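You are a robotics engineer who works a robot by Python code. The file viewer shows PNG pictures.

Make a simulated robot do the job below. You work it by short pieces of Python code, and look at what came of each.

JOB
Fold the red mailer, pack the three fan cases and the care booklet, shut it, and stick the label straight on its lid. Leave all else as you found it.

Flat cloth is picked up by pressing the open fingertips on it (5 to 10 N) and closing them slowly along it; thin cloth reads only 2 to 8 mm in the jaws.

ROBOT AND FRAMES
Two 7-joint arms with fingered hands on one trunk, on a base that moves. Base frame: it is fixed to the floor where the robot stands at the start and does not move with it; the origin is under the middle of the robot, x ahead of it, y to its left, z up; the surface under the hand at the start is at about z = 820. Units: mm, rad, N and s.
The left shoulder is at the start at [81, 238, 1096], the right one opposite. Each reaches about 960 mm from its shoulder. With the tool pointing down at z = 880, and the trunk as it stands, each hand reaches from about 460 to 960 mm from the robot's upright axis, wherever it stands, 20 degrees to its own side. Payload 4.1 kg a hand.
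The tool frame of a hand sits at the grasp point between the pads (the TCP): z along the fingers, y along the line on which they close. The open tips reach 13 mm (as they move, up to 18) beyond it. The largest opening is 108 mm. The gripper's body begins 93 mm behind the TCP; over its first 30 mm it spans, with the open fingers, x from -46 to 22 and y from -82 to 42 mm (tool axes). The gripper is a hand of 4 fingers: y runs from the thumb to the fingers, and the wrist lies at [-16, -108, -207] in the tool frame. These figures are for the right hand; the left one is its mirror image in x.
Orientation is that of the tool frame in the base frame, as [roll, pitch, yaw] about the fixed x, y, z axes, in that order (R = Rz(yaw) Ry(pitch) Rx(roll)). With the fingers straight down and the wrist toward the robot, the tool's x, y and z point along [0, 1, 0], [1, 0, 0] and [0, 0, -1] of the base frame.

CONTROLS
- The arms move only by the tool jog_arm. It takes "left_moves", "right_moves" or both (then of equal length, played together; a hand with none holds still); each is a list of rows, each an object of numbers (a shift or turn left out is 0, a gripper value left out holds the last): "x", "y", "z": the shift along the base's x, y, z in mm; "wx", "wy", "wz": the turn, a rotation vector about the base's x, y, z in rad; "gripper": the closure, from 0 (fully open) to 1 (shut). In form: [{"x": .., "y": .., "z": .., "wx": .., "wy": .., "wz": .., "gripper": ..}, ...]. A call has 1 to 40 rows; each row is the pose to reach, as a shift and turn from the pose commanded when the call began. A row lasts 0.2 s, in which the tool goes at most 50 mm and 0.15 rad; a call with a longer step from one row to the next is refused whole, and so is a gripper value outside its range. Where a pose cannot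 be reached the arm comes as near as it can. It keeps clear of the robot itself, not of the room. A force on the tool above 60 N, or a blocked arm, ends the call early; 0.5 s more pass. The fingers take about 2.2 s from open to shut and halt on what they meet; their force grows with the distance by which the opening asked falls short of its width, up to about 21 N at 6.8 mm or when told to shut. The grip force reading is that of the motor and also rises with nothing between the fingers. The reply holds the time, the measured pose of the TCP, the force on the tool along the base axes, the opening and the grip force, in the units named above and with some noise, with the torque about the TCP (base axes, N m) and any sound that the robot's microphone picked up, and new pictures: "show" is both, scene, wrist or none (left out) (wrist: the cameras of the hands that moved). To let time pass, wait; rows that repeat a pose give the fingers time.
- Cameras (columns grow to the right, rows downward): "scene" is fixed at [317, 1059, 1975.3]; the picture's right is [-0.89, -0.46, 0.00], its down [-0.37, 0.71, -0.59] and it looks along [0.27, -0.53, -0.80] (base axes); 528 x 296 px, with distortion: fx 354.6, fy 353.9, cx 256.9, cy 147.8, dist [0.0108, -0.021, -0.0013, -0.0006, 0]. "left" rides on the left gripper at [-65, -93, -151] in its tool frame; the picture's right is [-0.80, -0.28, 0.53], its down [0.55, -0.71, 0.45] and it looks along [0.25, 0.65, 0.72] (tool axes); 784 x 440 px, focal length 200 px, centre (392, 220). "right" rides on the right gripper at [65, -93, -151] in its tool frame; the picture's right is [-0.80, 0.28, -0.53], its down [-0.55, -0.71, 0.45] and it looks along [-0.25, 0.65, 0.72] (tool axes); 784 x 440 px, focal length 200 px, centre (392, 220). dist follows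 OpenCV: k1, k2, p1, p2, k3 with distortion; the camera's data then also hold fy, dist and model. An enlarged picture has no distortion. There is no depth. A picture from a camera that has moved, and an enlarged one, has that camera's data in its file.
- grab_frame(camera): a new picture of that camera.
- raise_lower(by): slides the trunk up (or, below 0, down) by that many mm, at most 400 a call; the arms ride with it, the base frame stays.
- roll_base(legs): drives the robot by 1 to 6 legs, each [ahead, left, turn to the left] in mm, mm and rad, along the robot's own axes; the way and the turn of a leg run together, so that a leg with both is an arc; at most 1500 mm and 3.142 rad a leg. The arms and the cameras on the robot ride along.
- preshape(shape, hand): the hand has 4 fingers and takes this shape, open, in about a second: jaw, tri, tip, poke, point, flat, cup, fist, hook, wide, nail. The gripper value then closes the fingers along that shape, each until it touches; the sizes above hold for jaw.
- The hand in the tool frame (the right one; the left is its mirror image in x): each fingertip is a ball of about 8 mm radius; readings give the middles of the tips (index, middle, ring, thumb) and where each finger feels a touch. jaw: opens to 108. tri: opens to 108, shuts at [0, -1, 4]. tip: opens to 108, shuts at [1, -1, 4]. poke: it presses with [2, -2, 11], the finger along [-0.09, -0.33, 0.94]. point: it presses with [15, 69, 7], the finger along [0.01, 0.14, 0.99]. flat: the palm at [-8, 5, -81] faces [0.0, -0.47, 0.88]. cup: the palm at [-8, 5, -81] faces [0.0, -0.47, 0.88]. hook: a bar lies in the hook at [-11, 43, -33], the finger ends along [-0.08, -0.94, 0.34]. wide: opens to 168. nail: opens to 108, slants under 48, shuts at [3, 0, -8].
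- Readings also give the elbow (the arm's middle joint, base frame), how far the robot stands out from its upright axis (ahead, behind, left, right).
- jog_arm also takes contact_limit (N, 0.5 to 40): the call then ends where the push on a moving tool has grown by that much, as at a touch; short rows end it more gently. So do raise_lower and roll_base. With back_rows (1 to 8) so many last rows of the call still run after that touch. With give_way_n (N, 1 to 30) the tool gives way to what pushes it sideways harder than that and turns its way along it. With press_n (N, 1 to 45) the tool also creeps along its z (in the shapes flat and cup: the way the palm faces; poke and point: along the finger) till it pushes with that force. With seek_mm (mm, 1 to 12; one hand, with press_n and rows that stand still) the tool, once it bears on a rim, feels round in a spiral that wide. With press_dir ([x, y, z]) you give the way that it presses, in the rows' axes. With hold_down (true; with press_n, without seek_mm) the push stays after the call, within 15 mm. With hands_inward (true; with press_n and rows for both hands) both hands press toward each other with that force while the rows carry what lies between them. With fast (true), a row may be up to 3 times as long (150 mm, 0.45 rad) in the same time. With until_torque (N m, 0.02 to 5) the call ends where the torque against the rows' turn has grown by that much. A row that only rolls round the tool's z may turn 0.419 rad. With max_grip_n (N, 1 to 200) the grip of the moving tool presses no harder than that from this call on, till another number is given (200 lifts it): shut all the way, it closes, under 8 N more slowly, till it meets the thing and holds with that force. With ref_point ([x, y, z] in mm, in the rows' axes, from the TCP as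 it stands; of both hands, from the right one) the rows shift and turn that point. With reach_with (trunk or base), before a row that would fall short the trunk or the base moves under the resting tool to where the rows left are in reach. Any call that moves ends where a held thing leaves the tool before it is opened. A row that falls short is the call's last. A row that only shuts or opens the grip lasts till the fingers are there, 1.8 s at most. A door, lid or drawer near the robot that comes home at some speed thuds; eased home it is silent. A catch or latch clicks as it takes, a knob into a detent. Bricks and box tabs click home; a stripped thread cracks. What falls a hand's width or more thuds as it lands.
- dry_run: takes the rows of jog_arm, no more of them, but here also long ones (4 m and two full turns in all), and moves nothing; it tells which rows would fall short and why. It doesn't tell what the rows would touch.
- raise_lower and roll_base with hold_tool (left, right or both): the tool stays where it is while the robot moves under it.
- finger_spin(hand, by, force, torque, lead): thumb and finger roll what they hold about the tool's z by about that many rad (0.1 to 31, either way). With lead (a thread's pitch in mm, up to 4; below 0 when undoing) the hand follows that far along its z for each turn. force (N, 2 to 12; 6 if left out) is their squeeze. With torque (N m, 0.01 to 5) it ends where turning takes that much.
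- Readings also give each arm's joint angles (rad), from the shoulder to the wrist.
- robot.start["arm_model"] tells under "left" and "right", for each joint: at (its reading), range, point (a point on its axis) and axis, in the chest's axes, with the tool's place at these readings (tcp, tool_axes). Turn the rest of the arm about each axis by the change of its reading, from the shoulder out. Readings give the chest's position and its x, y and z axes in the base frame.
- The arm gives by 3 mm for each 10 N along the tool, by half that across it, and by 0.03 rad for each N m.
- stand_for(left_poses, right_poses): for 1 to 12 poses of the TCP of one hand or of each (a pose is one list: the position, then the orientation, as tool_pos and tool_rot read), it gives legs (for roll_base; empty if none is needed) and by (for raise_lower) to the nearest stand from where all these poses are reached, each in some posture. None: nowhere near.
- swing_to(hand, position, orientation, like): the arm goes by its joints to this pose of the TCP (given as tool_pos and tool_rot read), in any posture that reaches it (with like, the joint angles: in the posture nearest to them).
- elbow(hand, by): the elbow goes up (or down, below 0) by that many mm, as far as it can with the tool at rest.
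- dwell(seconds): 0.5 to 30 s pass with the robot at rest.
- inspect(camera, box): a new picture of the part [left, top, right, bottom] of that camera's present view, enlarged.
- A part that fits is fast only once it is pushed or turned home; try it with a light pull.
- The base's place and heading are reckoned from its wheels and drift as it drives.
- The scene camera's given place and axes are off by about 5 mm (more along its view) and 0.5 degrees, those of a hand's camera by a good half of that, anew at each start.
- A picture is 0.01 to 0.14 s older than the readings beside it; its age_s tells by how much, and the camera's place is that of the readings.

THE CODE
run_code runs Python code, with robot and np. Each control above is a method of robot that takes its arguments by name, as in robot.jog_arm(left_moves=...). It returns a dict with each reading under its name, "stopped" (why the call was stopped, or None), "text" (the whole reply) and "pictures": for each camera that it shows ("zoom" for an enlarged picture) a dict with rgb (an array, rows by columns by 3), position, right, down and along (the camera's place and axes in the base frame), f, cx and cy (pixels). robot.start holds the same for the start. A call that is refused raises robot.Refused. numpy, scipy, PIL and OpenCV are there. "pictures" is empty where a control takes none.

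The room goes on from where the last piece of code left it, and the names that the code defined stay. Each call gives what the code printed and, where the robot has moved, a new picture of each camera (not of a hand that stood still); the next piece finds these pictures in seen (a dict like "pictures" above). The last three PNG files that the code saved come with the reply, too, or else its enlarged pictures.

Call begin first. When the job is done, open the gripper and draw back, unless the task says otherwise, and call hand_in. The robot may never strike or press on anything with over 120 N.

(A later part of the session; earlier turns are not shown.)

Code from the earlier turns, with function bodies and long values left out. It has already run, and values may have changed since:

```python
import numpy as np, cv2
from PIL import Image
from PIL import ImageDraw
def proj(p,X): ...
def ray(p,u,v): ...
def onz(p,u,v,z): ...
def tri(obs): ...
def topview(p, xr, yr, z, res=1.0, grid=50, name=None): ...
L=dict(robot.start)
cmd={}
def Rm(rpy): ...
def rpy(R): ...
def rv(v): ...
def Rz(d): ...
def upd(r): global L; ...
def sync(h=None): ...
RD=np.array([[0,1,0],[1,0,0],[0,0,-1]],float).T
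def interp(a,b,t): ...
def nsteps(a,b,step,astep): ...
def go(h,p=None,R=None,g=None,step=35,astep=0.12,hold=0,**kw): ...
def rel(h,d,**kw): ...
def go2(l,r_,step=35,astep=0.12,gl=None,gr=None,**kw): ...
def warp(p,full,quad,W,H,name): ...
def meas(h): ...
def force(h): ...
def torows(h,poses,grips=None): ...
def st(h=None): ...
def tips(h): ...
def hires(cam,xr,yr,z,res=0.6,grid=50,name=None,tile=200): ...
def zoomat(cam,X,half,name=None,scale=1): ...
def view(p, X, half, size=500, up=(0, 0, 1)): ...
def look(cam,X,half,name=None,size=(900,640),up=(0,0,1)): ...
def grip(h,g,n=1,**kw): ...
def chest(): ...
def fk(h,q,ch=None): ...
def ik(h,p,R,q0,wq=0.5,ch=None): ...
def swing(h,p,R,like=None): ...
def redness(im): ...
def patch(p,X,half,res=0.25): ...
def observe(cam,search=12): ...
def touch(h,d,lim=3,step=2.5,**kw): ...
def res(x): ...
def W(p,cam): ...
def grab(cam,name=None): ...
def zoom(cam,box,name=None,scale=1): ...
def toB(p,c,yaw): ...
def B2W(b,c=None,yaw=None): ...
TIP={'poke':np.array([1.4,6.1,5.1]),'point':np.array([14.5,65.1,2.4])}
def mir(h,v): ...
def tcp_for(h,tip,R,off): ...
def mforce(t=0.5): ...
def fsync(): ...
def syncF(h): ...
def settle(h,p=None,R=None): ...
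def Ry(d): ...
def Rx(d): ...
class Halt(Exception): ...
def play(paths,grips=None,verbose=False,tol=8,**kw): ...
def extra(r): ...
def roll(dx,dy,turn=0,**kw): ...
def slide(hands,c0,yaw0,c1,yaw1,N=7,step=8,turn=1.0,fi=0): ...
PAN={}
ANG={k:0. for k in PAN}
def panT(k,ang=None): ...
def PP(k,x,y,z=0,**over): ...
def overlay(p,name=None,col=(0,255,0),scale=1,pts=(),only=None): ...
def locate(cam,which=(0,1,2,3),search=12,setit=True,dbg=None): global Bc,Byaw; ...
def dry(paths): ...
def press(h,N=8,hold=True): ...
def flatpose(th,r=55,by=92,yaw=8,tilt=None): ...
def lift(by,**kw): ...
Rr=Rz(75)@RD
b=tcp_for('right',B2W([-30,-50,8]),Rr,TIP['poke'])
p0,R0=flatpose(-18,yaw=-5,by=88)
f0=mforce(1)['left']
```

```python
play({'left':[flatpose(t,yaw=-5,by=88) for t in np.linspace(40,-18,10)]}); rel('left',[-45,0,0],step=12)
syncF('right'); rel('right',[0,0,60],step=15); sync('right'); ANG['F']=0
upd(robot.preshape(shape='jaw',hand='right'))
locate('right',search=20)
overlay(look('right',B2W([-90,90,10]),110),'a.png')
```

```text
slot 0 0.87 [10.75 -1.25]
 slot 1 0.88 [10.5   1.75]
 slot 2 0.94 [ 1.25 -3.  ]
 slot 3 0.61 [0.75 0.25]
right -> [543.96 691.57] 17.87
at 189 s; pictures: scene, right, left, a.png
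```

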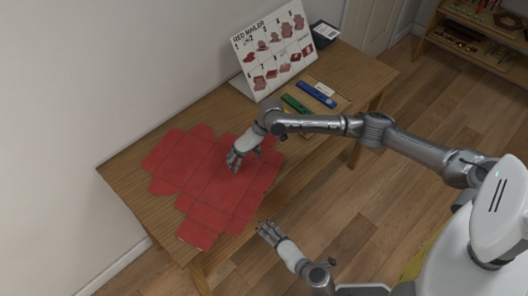

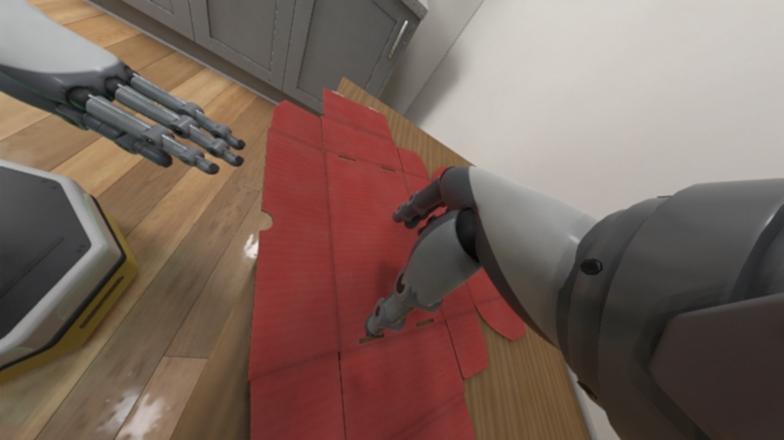

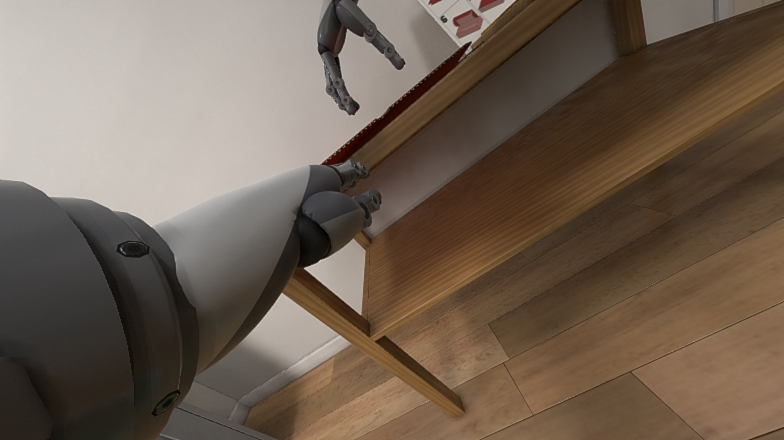

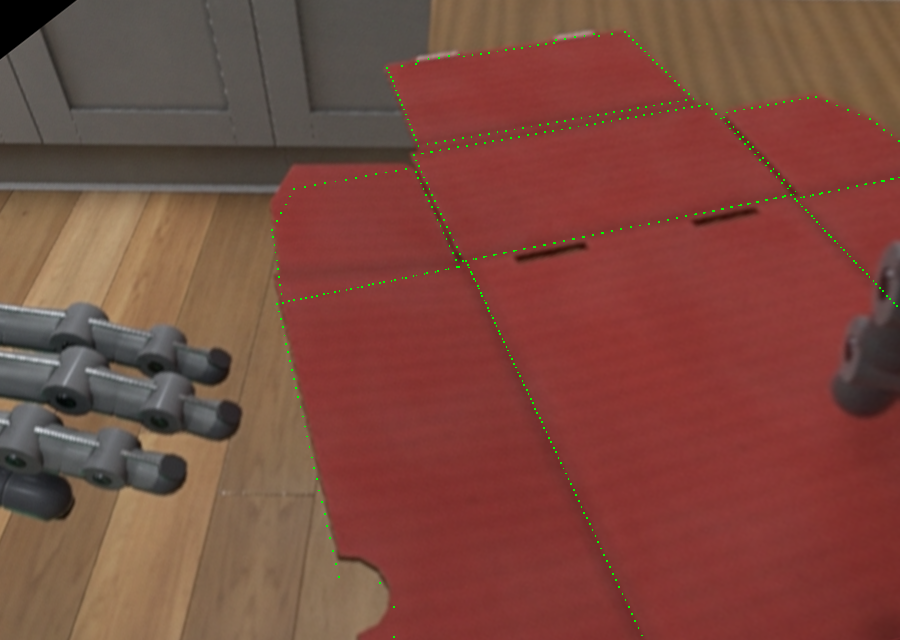

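```python
Rr=Rz(90)@Ry(-1)@RD; b=B2W([5,40,12])
dry({'right':[(b+[0,0,50],Rr),(b,Rr)]})
p0,R0=flatpose(-5,r=58,yaw=-3,by=62)
dry({'left':[(p0+[-35,0,0],R0),(p0,R0)]+[flatpose(t,r=58,yaw=-3,by=62) for t in range(0,136,15)]})
```

```text
dry: every row is in reach
right fingertips at the last pose, as now bent (base frame): [[741.0, 595.0, 831.0], [758.0, 591.0, 831.0], [774.0, 583.0, 835.0], [721.0, 482.0, 831.0]]
dry: every row is in reach
left fingertips at the last pose, as now bent (base frame): [[672.0, 540.0, 875.0], [688.0, 558.0, 869.0], [689.0, 584.0, 875.0], [625.0, 555.0, 887.0]]
at 189 s; pictures: scene
```

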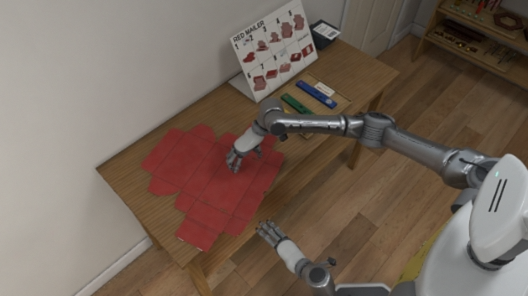

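```python
go('right',b+[0,0,50],Rr,g=0.1); go('right',b+[0,0,10],Rr,step=15); press('right',18)
fp=lambda t: flatpose(t,r=58,yaw=-3,by=62)
sync('left'); go('left',p0+[-35,0,0],R0); go('left',p0,R0,step=10,contact_limit=4); f0=mforce(1)['left']; print(f0)
prev=-5
for th in (20,40,60,75,90):
    play({'left':[fp(t) for t in np.linspace(prev,th,5)[1:]]}); f=mforce(0.5); print(th,f['left'],f['right'],L.get('left_touch')); prev=th
ANG['F']=90
overlay(look('right',B2W([-70,90,30]),130),'a.png'); overlay(look('scene',B2W([0,0,30]),200),'b.png')
```

```text
right t 195.0 pos [539.8 732.6 834.2] y [-0.    1.    0.01] z [ 0.    0.01 -1.  ] F [-1.5 -1.9 18.8] gap 97.9 gf 4.0 stop None
[ 0.18  0.07 -0.19]
20 [-1.94 -0.5  -2.62] [-2.37 -1.72 18.58] [None, [12.7, 107.5, -40.7], [37.5, 98.9, -44.5], None]
40 [-2.66 -0.26 -5.65] [-1.93 -1.96 19.  ] [None, [16.7, 118.9, -26.9], [40.5, 108.5, -31.8], None]
60 [-3.1  -0.41 -4.22] [-0.59 -0.76 18.15] [None, [15.4, 123.6, -19.6], [40.7, 113.4, -24.3], None]
75 [-3.91 -1.19 -0.98] [ 0.83 -0.51 17.91] [None, None, [40.0, 115.4, -28.4], None]
90 [-3.81 -0.65  0.15] [ 0.47 -0.65 18.33] [None, [15.8, 122.0, -19.5], [39.8, 113.7, -26.4], None]
at 208 s; pictures: scene, right, left, a.png, b.png
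```

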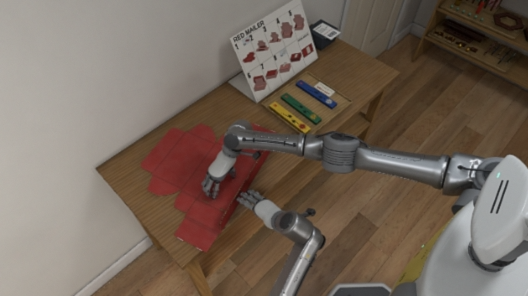

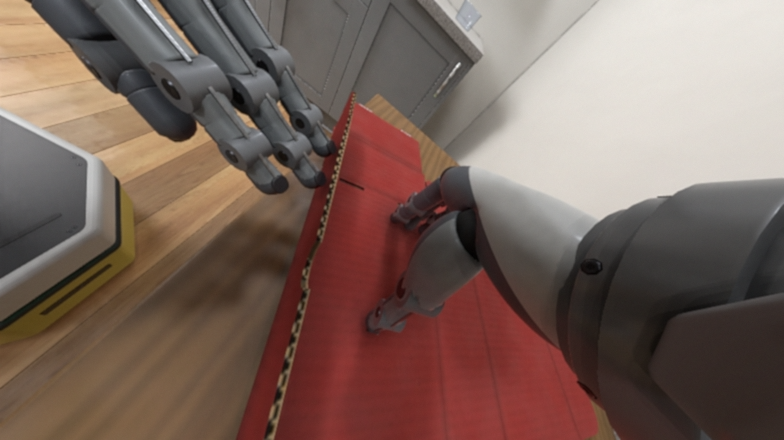

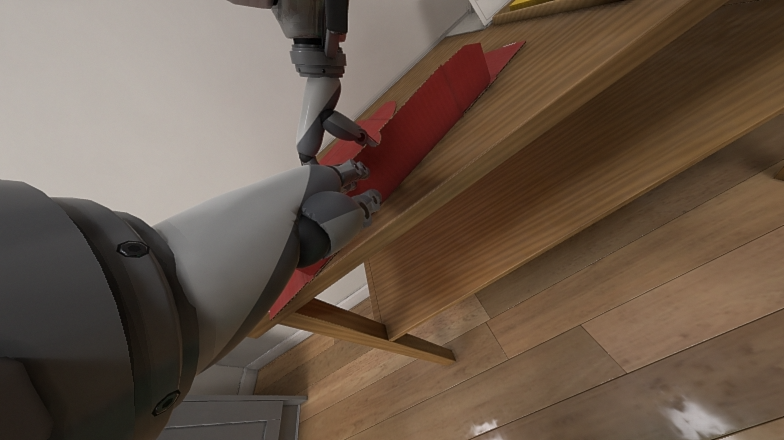

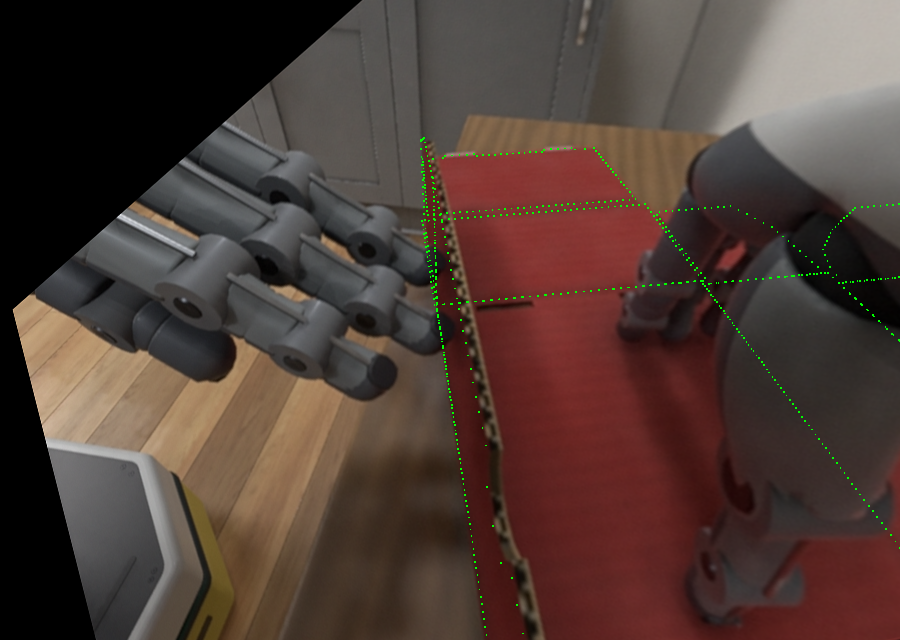

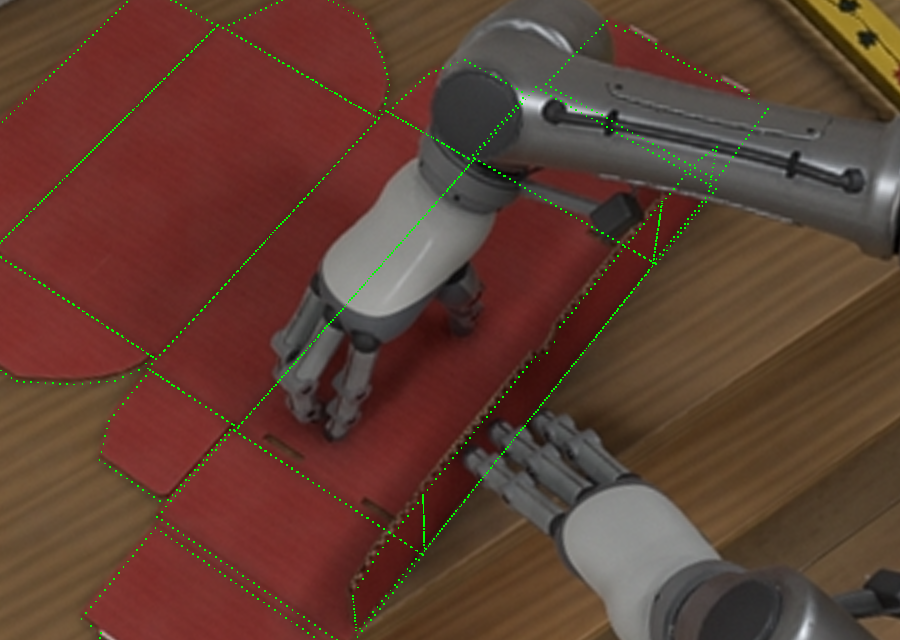

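```python
play({'left':[fp(t) for t in np.linspace(90,55,8)[1:]]}); rel('left',[-25,-8,0],step=10); upd(robot.dwell(seconds=2))
def fan(p,k,angs,edge,name):
    I=Image.fromarray(p['rgb']); d=ImageDraw.Draw(I)
    for a in angs:
        P=proj(p,np.array([PP(k,*e,**{k:a}) for e in edge])); d.line([tuple(x) for x in P],fill=(0,255,0) if a%30==0 else (0,160,255),width=1); d.text(tuple(P[0]),str(a),fill=(255,255,0))
    I.save(name)
v=look('right',B2W([-70,60,30]),110); fan(v,'F',range(40,121,10),[(-145.5,126),(-145.5,-100)],'a.png'); print(L.get('left_touch'))
```

```text
[None, [15.8, 122.0, -19.5], [39.8, 113.7, -26.4], None]
at 213 s; pictures: scene, left, a.png
```

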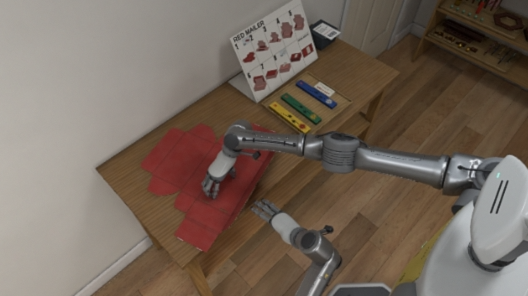

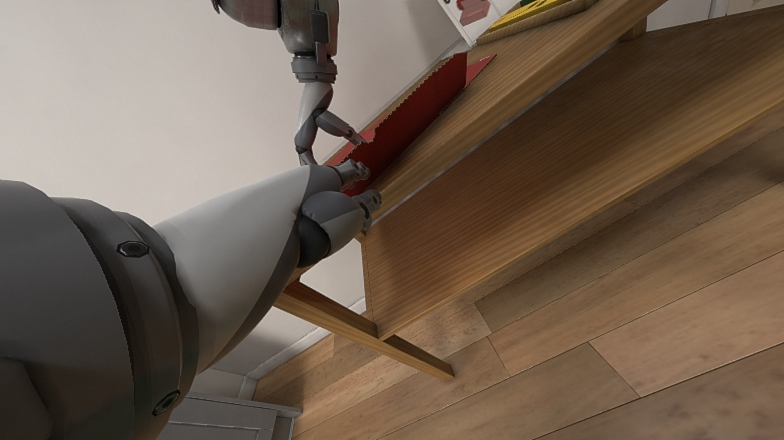

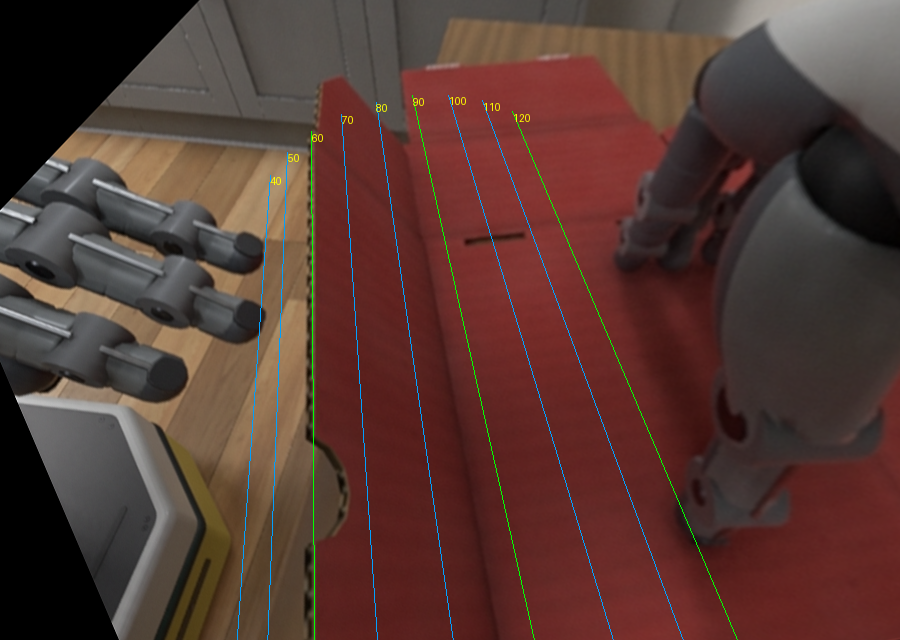

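```python
def upd(r):
    global L
    L={k:v for k,v in r.items() if k!='pictures'}; return r
syncF('right'); rel('right',[0,0,20],step=10); sync('right')
b=B2W([32,35,12]); dry({'right':[(b,Rr)]})
go('right',b+[0,0,10],Rr,step=15); press('right',16)
sync('left'); go('left',*fp(55),step=12); prev=55
for th in (95,110,122):
    play({'left':[fp(t) for t in np.linspace(prev,th,6)[1:]]}); f=mforce(0.5); print(th,f['left'],f['right'],L.get('left_touch')); prev=th
fan(look('right',B2W([-70,60,30]),110),'F',range(80,151,10),[(-145.5,126),(-145.5,-100)],'a.png')
play({'left':[fp(t) for t in np.linspace(122,72,10)[1:]]}); upd(robot.dwell(seconds=2))
fan(look('right',B2W([-70,60,30]),110),'F',range(60,121,10),[(-145.5,126),(-145.5,-100)],'b.png')
```

```text
>> stopped in row 2 (right hand): the held thing left the tool; the commanded pose is now the measured one
Traceback (most recent call last):
  File "code39", line 5, in <module>
    syncF('right'); rel('right',[0,0,20],step=10); sync('right')
                    ~~~^^^^^^^^^^^^^^^^^^^^^^^^^^
  File "code4", line 57, in rel
    def rel(h,d,**kw): return go(h,cmd[h][0]+np.asarray(d,float),**kw)
                              ~~^^^^^^^^^^^^^^^^^^^^^^^^^^^^^^^^^^^^^^
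  File "code4", line 56, in go
    return play({h:P},None if g is None else {h:[g]*len(P)},**kw)
  File "code27", line 18, in play
    if bad: raise Halt(bad)
            ^^^^^^^^^^^^^^^
Halt: stopped in row 2 (right hand): the held thing left the tool; the commanded pose is now the measured one
at 214 s; pictures: scene, right
```

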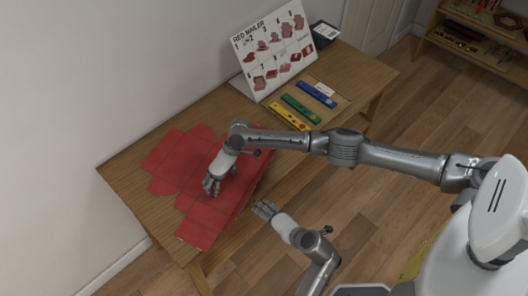

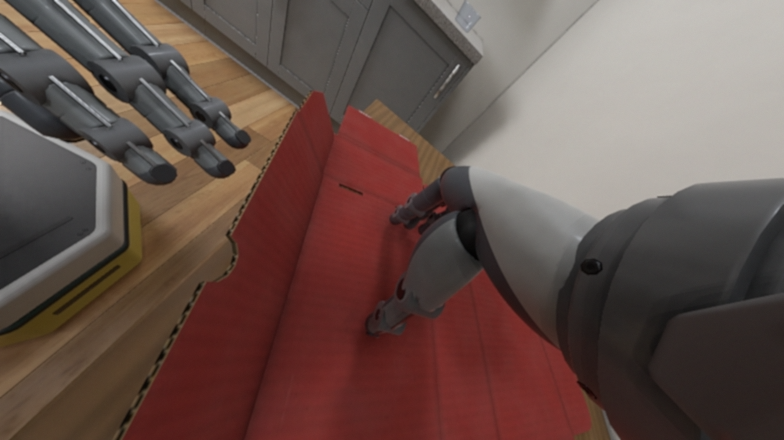

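```python
def unpress(h,up=20):
    z=meas(h)[0][2]+up; syncF(h)
    for _ in range(3):
        try: go(h,np.r_[cmd[h][0][:2],z],step=10); break
        except Halt as e:
            if 'held thing' not in str(e): raise
    sync(h)
unpress('right',12)
b=B2W([32,35,12]); dry({'right':[(b,Rr)]})
go('right',b+[0,0,10],Rr,step=15); press('right',16)
sync('left'); go('left',*fp(55),step=12); prev=55
for th in (95,110,122):
    play({'left':[fp(t) for t in np.linspace(prev,th,6)[1:]]}); f=mforce(0.5); print(th,f['left'],f['right'],L.get('left_touch')); prev=th
fan(look('right',B2W([-70,60,30]),110),'F',range(80,151,10),[(-145.5,126),(-145.5,-100)],'a.png')
play({'left':[fp(t) for t in np.linspace(122,72,10)[1:]]}); upd(robot.dwell(seconds=2))
fan(look('right',B2W([-70,60,30]),110),'F',range(60,121,10),[(-145.5,126),(-145.5,-100)],'b.png')
```

```text
dry: right hand would fall short: row 1 (row 1: the arm is stretched; short by 25.0 mm and 0.0 rad; the last pose is in reach with the trunk moved by -150.0 mm; with reach_with the robot looks for a place from which the rows are in reach)
right fingertips at the last pose, as now bent (base frame): [[765.0, 584.0, 828.0], [783.0, 584.0, 830.0], [800.0, 578.0, 834.0], [748.0, 476.0, 829.0]]
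   >> right hand out of reach, approached as far as the arm can: row 2 (row 2: the arm is stretched; short by 11.0 mm and 0.0 rad)
Traceback (most recent call last):
  File "code40", line 11, in <module>
    go('right',b+[0,0,10],Rr,step=15); press('right',16)
    ~~^^^^^^^^^^^^^^^^^^^^^^^^^^^^^^^
  File "code4", line 56, in go
    return play({h:P},None if g is None else {h:[g]*len(P)},**kw)
  File "code27", line 18, in play
    if bad: raise Halt(bad)
            ^^^^^^^^^^^^^^^
Halt: reach
at 216 s; pictures: scene, right
```

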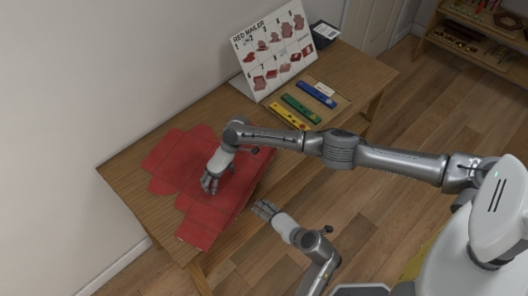

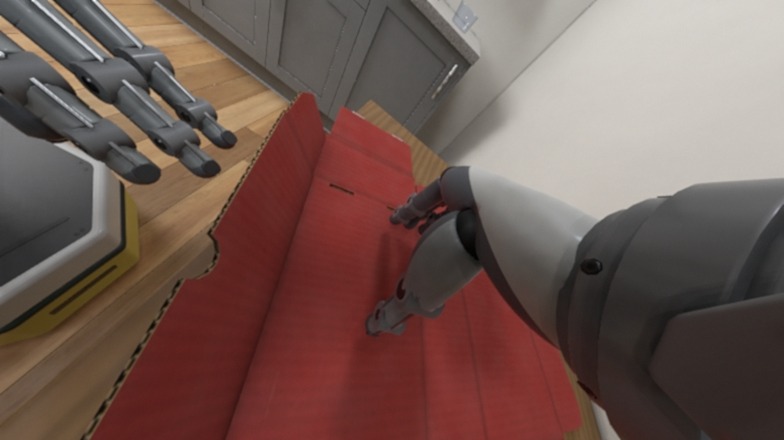

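```python
def dry(paths,quiet=False):
    r=robot.dry_run(**{h+'_moves':torows(h,P) for h,P in paths.items()}); t=r['text'].split('\n')
    t=[x for x in t if 'fingertips' not in x]; ok='every row is in reach' in t[0]
    if not(ok and quiet): print('dry:',' | '.join(t)[:500])
    return ok
sync(); rel('right',[-10,0,15]); roll(60,0,hold_tool='both'); st()
assert dry({'right':[(b,Rr)]}) and dry({'left':[fp(t) for t in range(55,135,10)]})
go('right',b+[0,0,10],Rr,step=15); press('right',16)
sync('left'); go('left',*fp(55),step=12); prev=55
for th in (95,110,122):
    play({'left':[fp(t) for t in np.linspace(prev,th,6)[1:]]}); f=mforce(0.5); print(th,f['left'],f['right'],L.get('left_touch')); prev=th
fan(look('right',B2W([-70,60,30]),110),'F',range(80,151,10),[(-145.5,126),(-145.5,-100)],'a.png')
play({'left':[fp(t) for t in np.linspace(122,72,10)[1:]]}); upd(robot.dwell(seconds=2))
fan(look('right',B2W([-70,60,30]),110),'F',range(60,121,10),[(-145.5,126),(-145.5,-100)],'b.png')
```

```text
base [-149.65  616.98    0.  ] 1.815547972441605 None 
left t 218.9 pos [288.  704.2 814.7] y [ 0.96 -0.05  0.26] z [ 0.26 -0.02 -0.97] F [-0.7 -1.   0.5] gap 0.0 gf 0.0 stop None
right t 218.9 pos [530.3 733.6 866.8] y [-0.01  1.    0.01] z [-0.    0.01 -1.  ] F [0.5 0.1 0.1] gap 100.1 gf 0.0 stop None
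dry: every row is in reach
dry: every row is in reach
right t 223.2 pos [565.  735.5 834.9] y [0.   1.   0.02] z [ 0.01  0.02 -1.  ] F [-2.8 -0.1 16. ] gap 96.9 gf 0.0 stop None
95 [-3.82 -0.92 -0.65] [-0.89 -1.31 15.63] [None, [15.7, 120.5, -18.1], [40.8, 112.6, -25.4], None]
110 [-3.69 -1.11 -0.62] [-0.36 -1.11 15.59] [None, [16.2, 124.7, -23.8], None, None]
122 [-2.02 -0.85  1.95] [-0.89 -0.77 15.73] [None, [16.1, 122.8, -19.7], None, None]
at 235 s; pictures: scene, right, left, a.png, b.png
```

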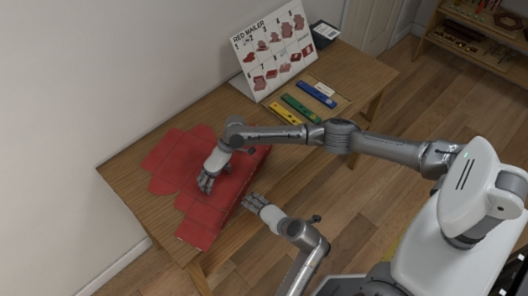

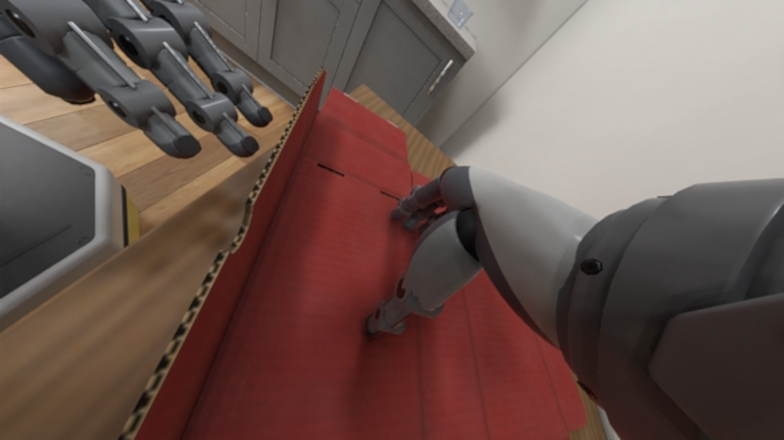

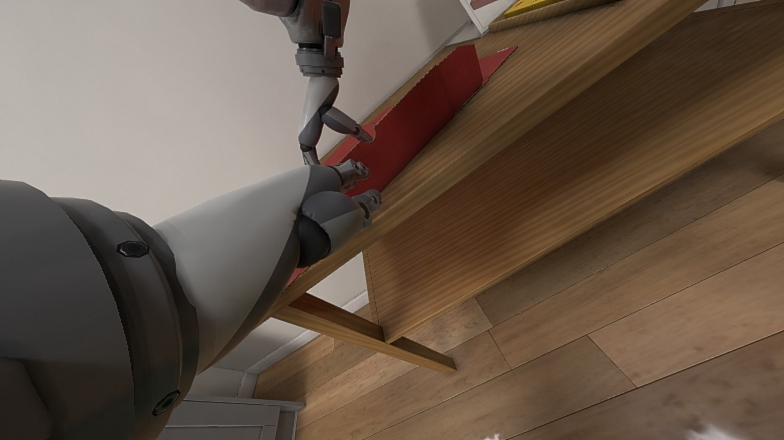

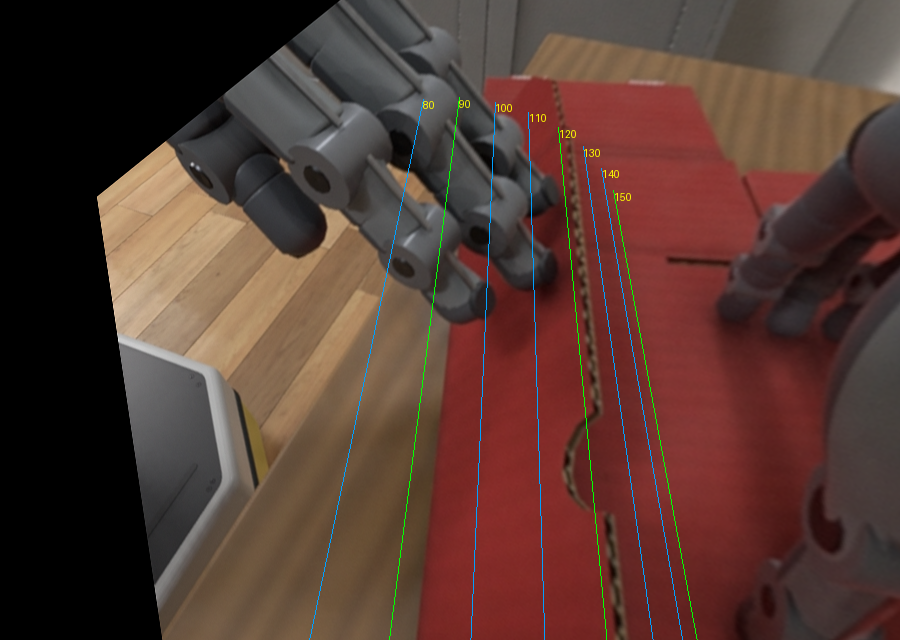

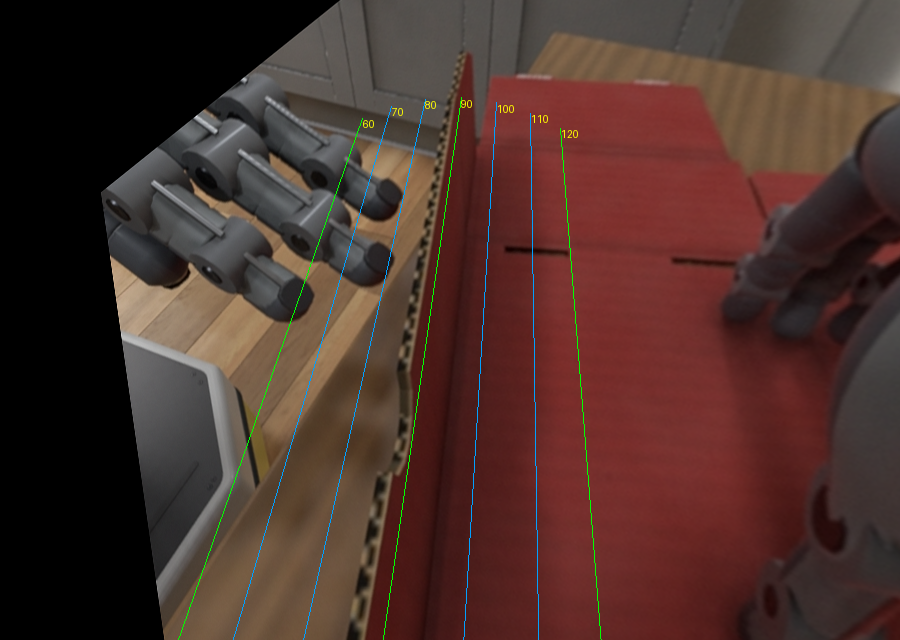

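```python
play({'left':[fp(t) for t in np.linspace(72,127,12)[1:]]+[fp(127)]*3})
play({'left':[fp(t) for t in np.linspace(127,72,10)[1:]]}); upd(robot.dwell(seconds=1))
fan(look('right',B2W([-70,60,30]),90),'F',range(80,101,5),[(-145.5,126),(-145.5,-100)],'a.png')
upd(robot.dwell(seconds=25))
fan(look('right',B2W([-70,60,30]),90),'F',range(80,101,5),[(-145.5,126),(-145.5,-100)],'b.png')
```

```text
at 266 s; pictures: scene, a.png, b.png
```

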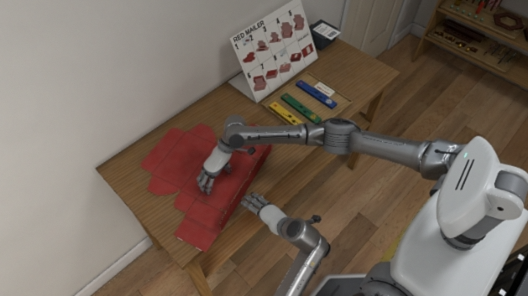

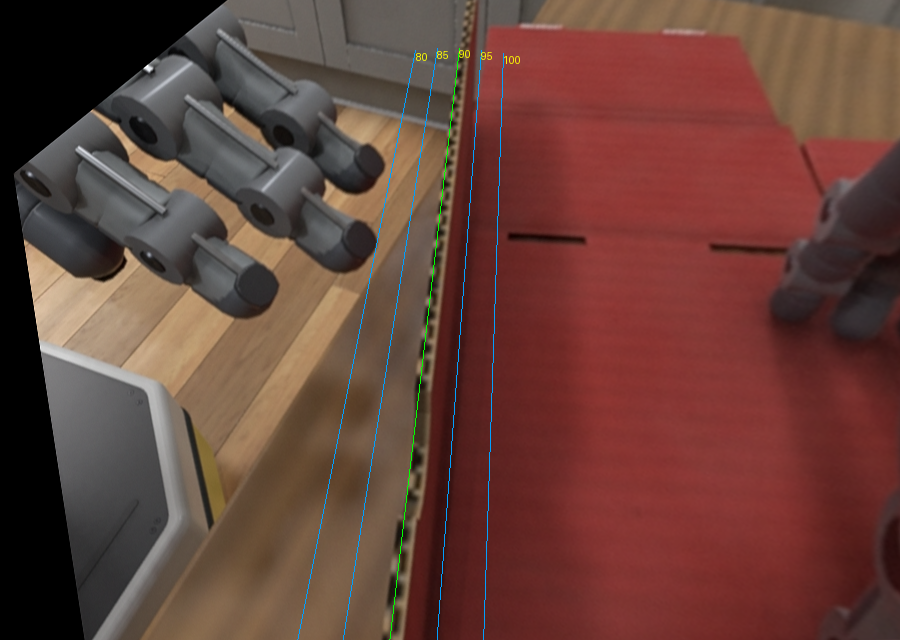

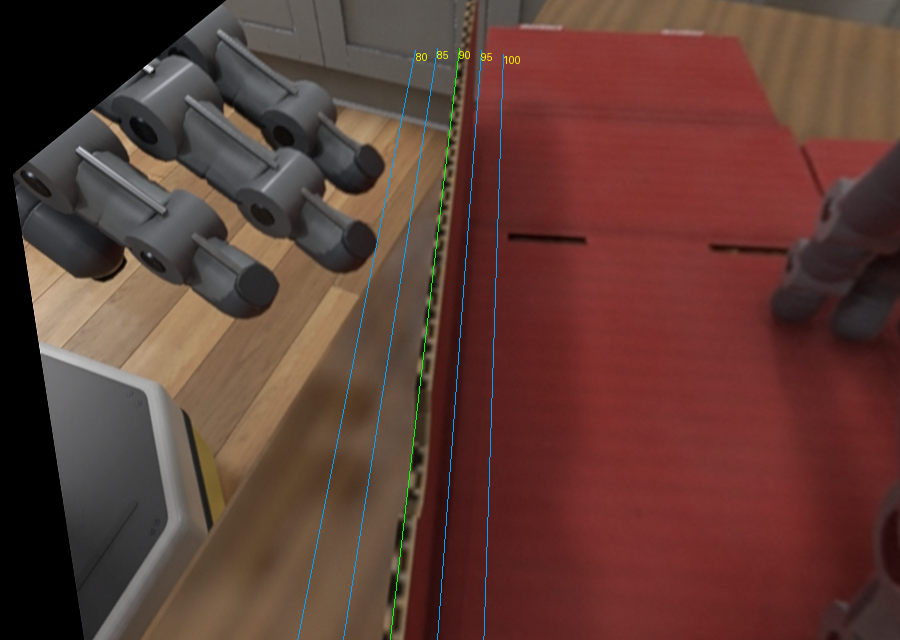

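```python
ANG['F']=90
unpress('right',130); sync('left')
go('left',cmd['left'][0]+[-10,40,130]); 
go2(([540,900,1010],RD),([500,600,1020],Rz(55)@Ry(-35)@RD)); fsync()
def toTool(p,h):
    P,R=meas(h); q=dict(p)
    # axes: X=-z_tool(up), Y=-y_tool, Z=X x Y
    A=np.array([-R[:,2],-R[:,1],np.cross(R[:,2],R[:,1])]); q['position']=A@(p['position']-P)
    for k in('right','down','along'): q[k]=A@p[k]
    return q
def sidepic(label):
    p=toTool(zoomat('right',meas('left')[0]+[0,0,70],150),'left')
    I=topview(p,(-25,175),(-135,115),8,0.4,20); ImageDraw.Draw(I).text((60,40),label,fill=(255,255,0)); return np.array(I)
ims=[]
for s in ['flat','point','poke','jaw']:
    upd(robot.preshape(shape=s,hand='left')); upd(robot.dwell(seconds=1)); print(s,L['left_fingertips']); ims.append(sidepic(s))
Image.fromarray(np.vstack([np.hstack(ims[:2]),np.hstack(ims[2:])])).save('a.png')
ims=[]
grip('left',0.6,2); ims.append(sidepic('jaw .6')); print(L['left_fingertips']); grip('left',1,2); ims.append(sidepic('jaw 1')); print(L['left_fingertips'])
upd(robot.preshape(shape='tip',hand='left')); grip('left',1,2); ims.append(sidepic('tip 1')); print(L['left_fingertips'])
upd(robot.preshape(shape='hook',hand='left')); upd(robot.dwell(seconds=1)); ims.append(sidepic('hook')); print(L['left_fingertips'])
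Image.fromarray(np.vstack([np.hstack(ims[:2]),np.hstack(ims[2:])])).save('b.png')
print(toTool(grab('right'),'left')['position'])
```

```text
flat [[-11.3, 104.1, -26.7], [11.6, 114.3, -21.3], [34.8, 104.9, -25.5], [-14.1, 55.0, -30.5]]
point [[-15.3, 66.8, 0.2], [10.5, -7.9, -61.0], [26.9, -9.9, -67.3], [-11.7, 35.1, -29.3]]
poke [[-3.2, -2.3, 2.8], [9.4, -4.4, -50.4], [26.8, -8.1, -58.5], [-6.5, -3.6, -43.5]]
jaw [[-8.9, 60.2, 4.0], [10.4, 60.8, 4.1], [28.0, 62.8, -0.6], [7.3, -61.5, 1.3]]
[[-7.6, 29.5, 4.3], [9.9, 29.2, 3.9], [27.9, 30.3, -1.0], [1.7, -30.9, 3.1]]
[[-7.3, 3.7, 4.5], [9.6, 0.9, 2.5], [27.7, 3.4, 0.0], [-2.0, -3.7, 1.9]]
[[0.2, 56.2, 3.3], [8.9, -4.0, -50.8], [27.2, -7.6, -59.8], [2.2, -26.4, 4.2]]
[[-10.6, 52.7, -13.0], [11.1, 39.8, -11.0], [30.3, 32.5, -16.9], [-11.5, 45.2, -23.9]]
[ 82.59 186.7  396.87]
at 296 s; pictures: scene, right, left, a.png, b.png
```

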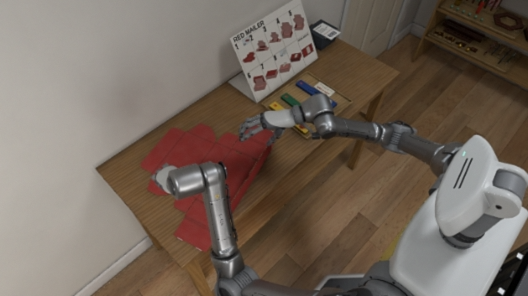

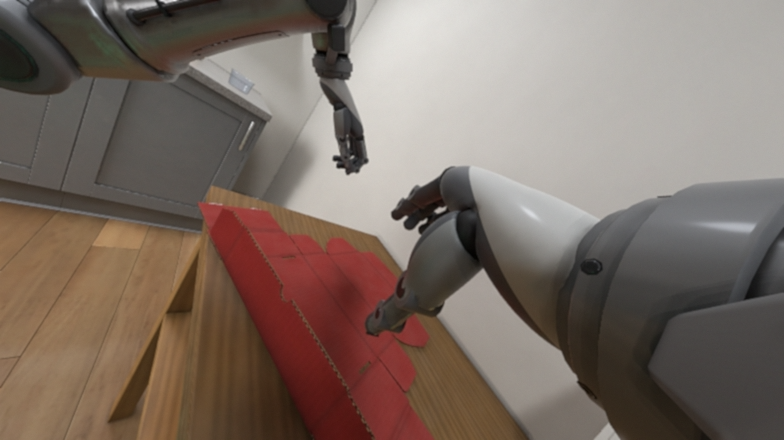

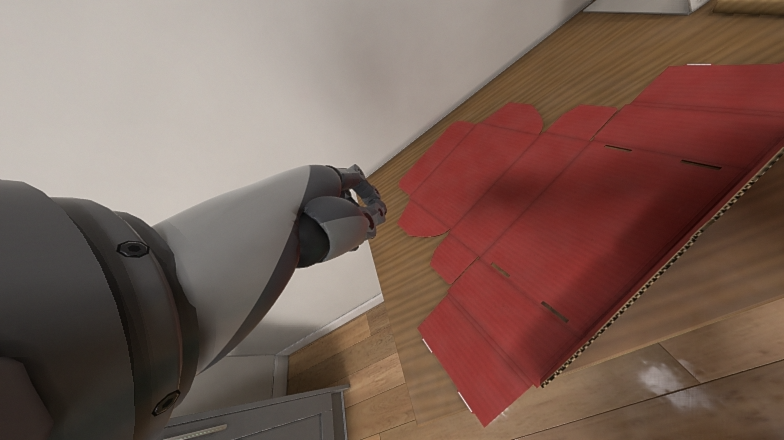

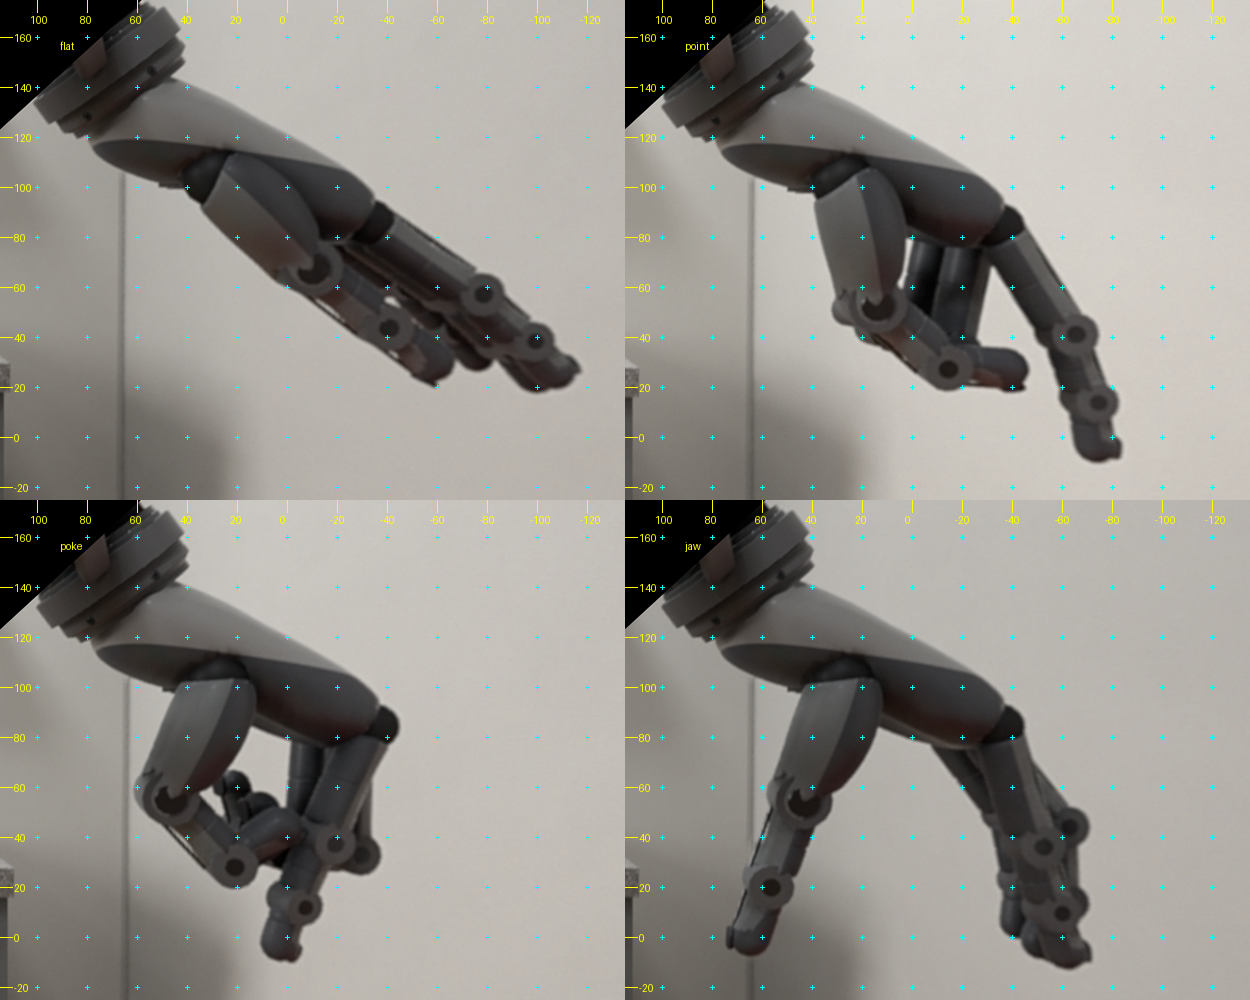

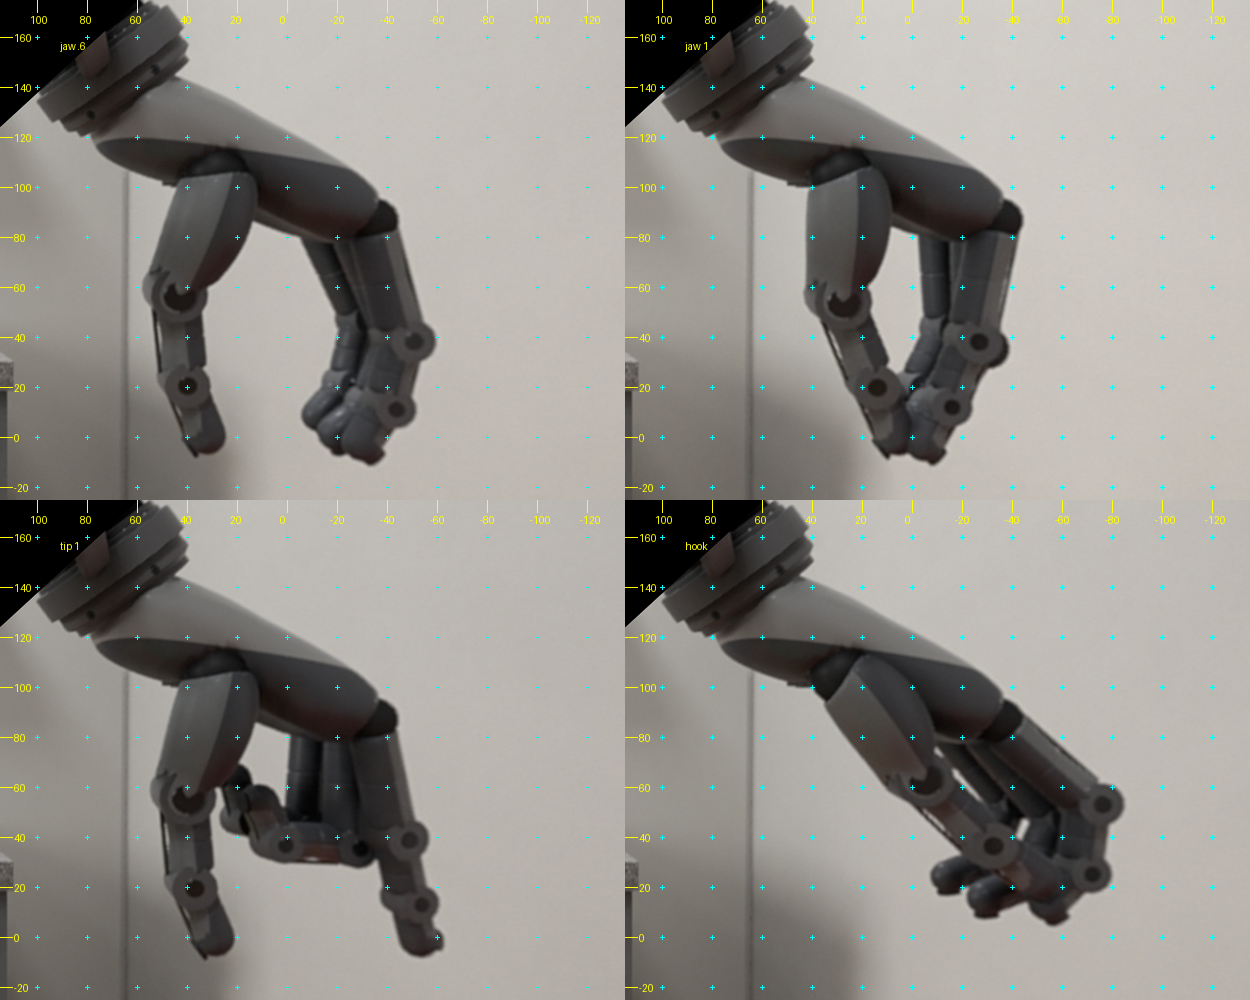

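```python
MI,MM,MR,TC=(12,33,-85),(-11,34,-85),(-33,28,-88),(8,-28,-105)
def chains(shape,g=0):
    if shape=='flat': return dict(i=[MI,(12,72,-55),(12,93,-38),(11,104,-27)],m=[MM,(-11,78,-55),(-11,101,-35),(-11,114,-21)],r=[MR,(-34,70,-58),(-35,93,-38),(-35,105,-26)],t=[TC,(14,3,-66),(14,34,-42),(14,55,-30)])
    if shape=='point': return dict(i=[MI,(14,58,-42),(15,66,-15),(15,67,0.5)],m=[MM,(-11,25,-35),(-10,-3,-42),(-10,-8,-61)],r=[MR,(-29,20,-42),(-28,-5,-48),(-27,-10,-67)],t=[TC,(10,-22,-52),(11,8,-27),(12,35,-29)])
    if shape=='poke': return dict(i=[MI,(6,15,-38),(4,3,-12),(3,-1,3)],m=[MM,(-11,30,-33),(-10,3,-35),(-10,-4,-50)],r=[MR,(-29,25,-40),(-28,0,-42),(-27,-8,-58)],t=[TC,(8,-50,-55),(7,-26,-28),(6,-4,-43)])
    f=lambda a,b,c: float(np.interp(g,[0,0.6,1],[a,b,c]))
    t=[TC,(f(-2,2,4),f(-48,-47,-33),-55),(f(-5,0,2),f(-60,-44,-17),-20),(f(-7,-2,1.5),f(-61,-31,-7),2.5)]
    d=dict(i=[MI,(10,f(48,46,22),-38),(9,f(56,40,12),-11),(8,f(61,29.5,7),4.3)],m=[MM,(-10,f(64,50,30),-40),(-10,f(68,42,14),-12),(-10,f(62,29.5,7),4)],r=[MR,(-30,f(52,44,22),-42),(-29,f(60,40,12),-15),(-28,f(62,30,7),0)],t=t)
    if shape in('tip','nail'):
        q=chains('poke'); d['m'],d['r']=q['m'],q['r']; d['i']=[MI,(6,f(45,42,22),-38),(3,f(53,36,12),-12),(1,f(61,29.5,7),4)]
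    return d
def spheres(h,shape,g=0):
    P=[];Rr_=[];N=[]
    def cap(a,b,r0,r1,n,step=7):
        a,b=np.array(a,float),np.array(b,float); k=max(2,int(np.linalg.norm(a-b)/step)+1)
        for t in np.linspace(0,1,k): P.append(a+(b-a)*t); Rr_.append(r0+(r1-r0)*t); N.append(n)
    for k,c in chains(shape,g).items():
        rs=[16,13,10,8.5] if k=='t' else [10,10,9,8]
        for j in range(3): cap(c[j],c[j+1],rs[j],rs[j+1],k+str(j))
        P.append(np.array(c[3],float)); Rr_.append(8.); N.append(k+'tip')
    for x0,x1 in((10,-2),(-11,-16),(-34,-30)): cap((x0,20,-94),(x1,-50,-126),15,17,'palm',12)
    cap((-16,-66,-148),(-16,-80,-168),34,38,'flange',12); cap((-16,-105,-203),(-16,-118,-220),50,50,'wrist',20)
    cap((10,-80,-160),(68,-97,-158),10,10,'cam',12); cap((68,-97,-158),(68,-97,-158),22,22,'cam')
    P=np.array(P); 
    if h=='left': P=P*[-1,1,1]
    return P,np.array(Rr_),np.array(N)
def pdist(k,X,ang):
    R,t=panT(k,ang); Q=(X-t)@R; poly=np.array(PAN[k][3],float); A=poly; B_=np.roll(poly,-1,0); e=B_-A
    w=Q[:,None,:2]-A[None]; s=np.clip((w*e).sum(-1)/(e*e).sum(-1),0,1); d=np.linalg.norm(w-s[...,None]*e,axis=-1).min(1)
    c=((A[None,:,1]>Q[:,None,1])!=(B_[None,:,1]>Q[:,None,1]))&(Q[:,None,0]<e[:,0]*(Q[:,None,1]-A[:,1])/np.where(e[:,1]==0,1e-9,e[:,1])+A[:,0])
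    d=np.where(c.sum(1)%2==1,0,d); return np.hypot(d,Q[:,2])-0.9
BOXES={'table':([418,-300,790],[957,1025,820.5]),'wall':([965,-2000,0],[1100,3000,2500]),'tray':([470,60,820],[750,350,848]),'card':([757,-100,820],[950,350,1100])}
def bdist(b,X):
    lo,hi=np.array(b[0],float),np.array(b[1],float); q=np.abs(X-(lo+hi)/2)-(hi-lo)/2
    return np.linalg.norm(np.maximum(q,0),axis=1)+np.minimum(q.max(1),0)
def clear(h,shape,p,R,g=0,other=None,thr=8,skip=(),**over):
    S,r,N=spheres(h,shape,g); X=S@R.T+p; ang={**ANG,**over}; out={}
    D={k:pdist(k,X,ang)-r for k in PAN}; D.update({k:bdist(b,X)-r for k,b in BOXES.items()})
    if other is not None:
        S2,r2,_=spheres('left' if h=='right' else 'right',other[0],other[3] if len(other)>3 else 0); X2=S2@other[2].T+other[1]
        D['other']=(np.linalg.norm(X[:,None]-X2[None],axis=-1)-r2[None]).min(1)-r
    for k,d in D.items():
        if k in skip: continue
        j=int(np.argmin(d+np.where(np.char.endswith(N,'tip'),-0.01,0)))
        if d[j]<thr: out[k]=(str(N[j]),round(float(d[j]),1))
    return out
upd(robot.preshape(shape='flat',hand='left'))
go2(([430,930,980],Rz(-20)@RD),([500,520,1000],Rz(25)@RD)); fsync()
locate('left',which=(0,2,3)); locate('right',which=(0,1,2))
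overlay(look('left',B2W([0,0,20]),200),'a.png')
```

```text
slot 0 0.96 [-0.25 -1.25]
 slot 2 0.93 [-1.75 -1.5 ]
 slot 3 0.68 [ 1. -1.]
left -> [544.06 690.3 ] 17.82
 slot 0 0.94 [3.25 1.  ]
 slot 1 0.35 [6.75 1.5 ]
 slot 2 0.95 [1.75 0.  ]
right -> [546.21 691.76] 17.47
at 299 s; pictures: scene, right, left, a.png
```

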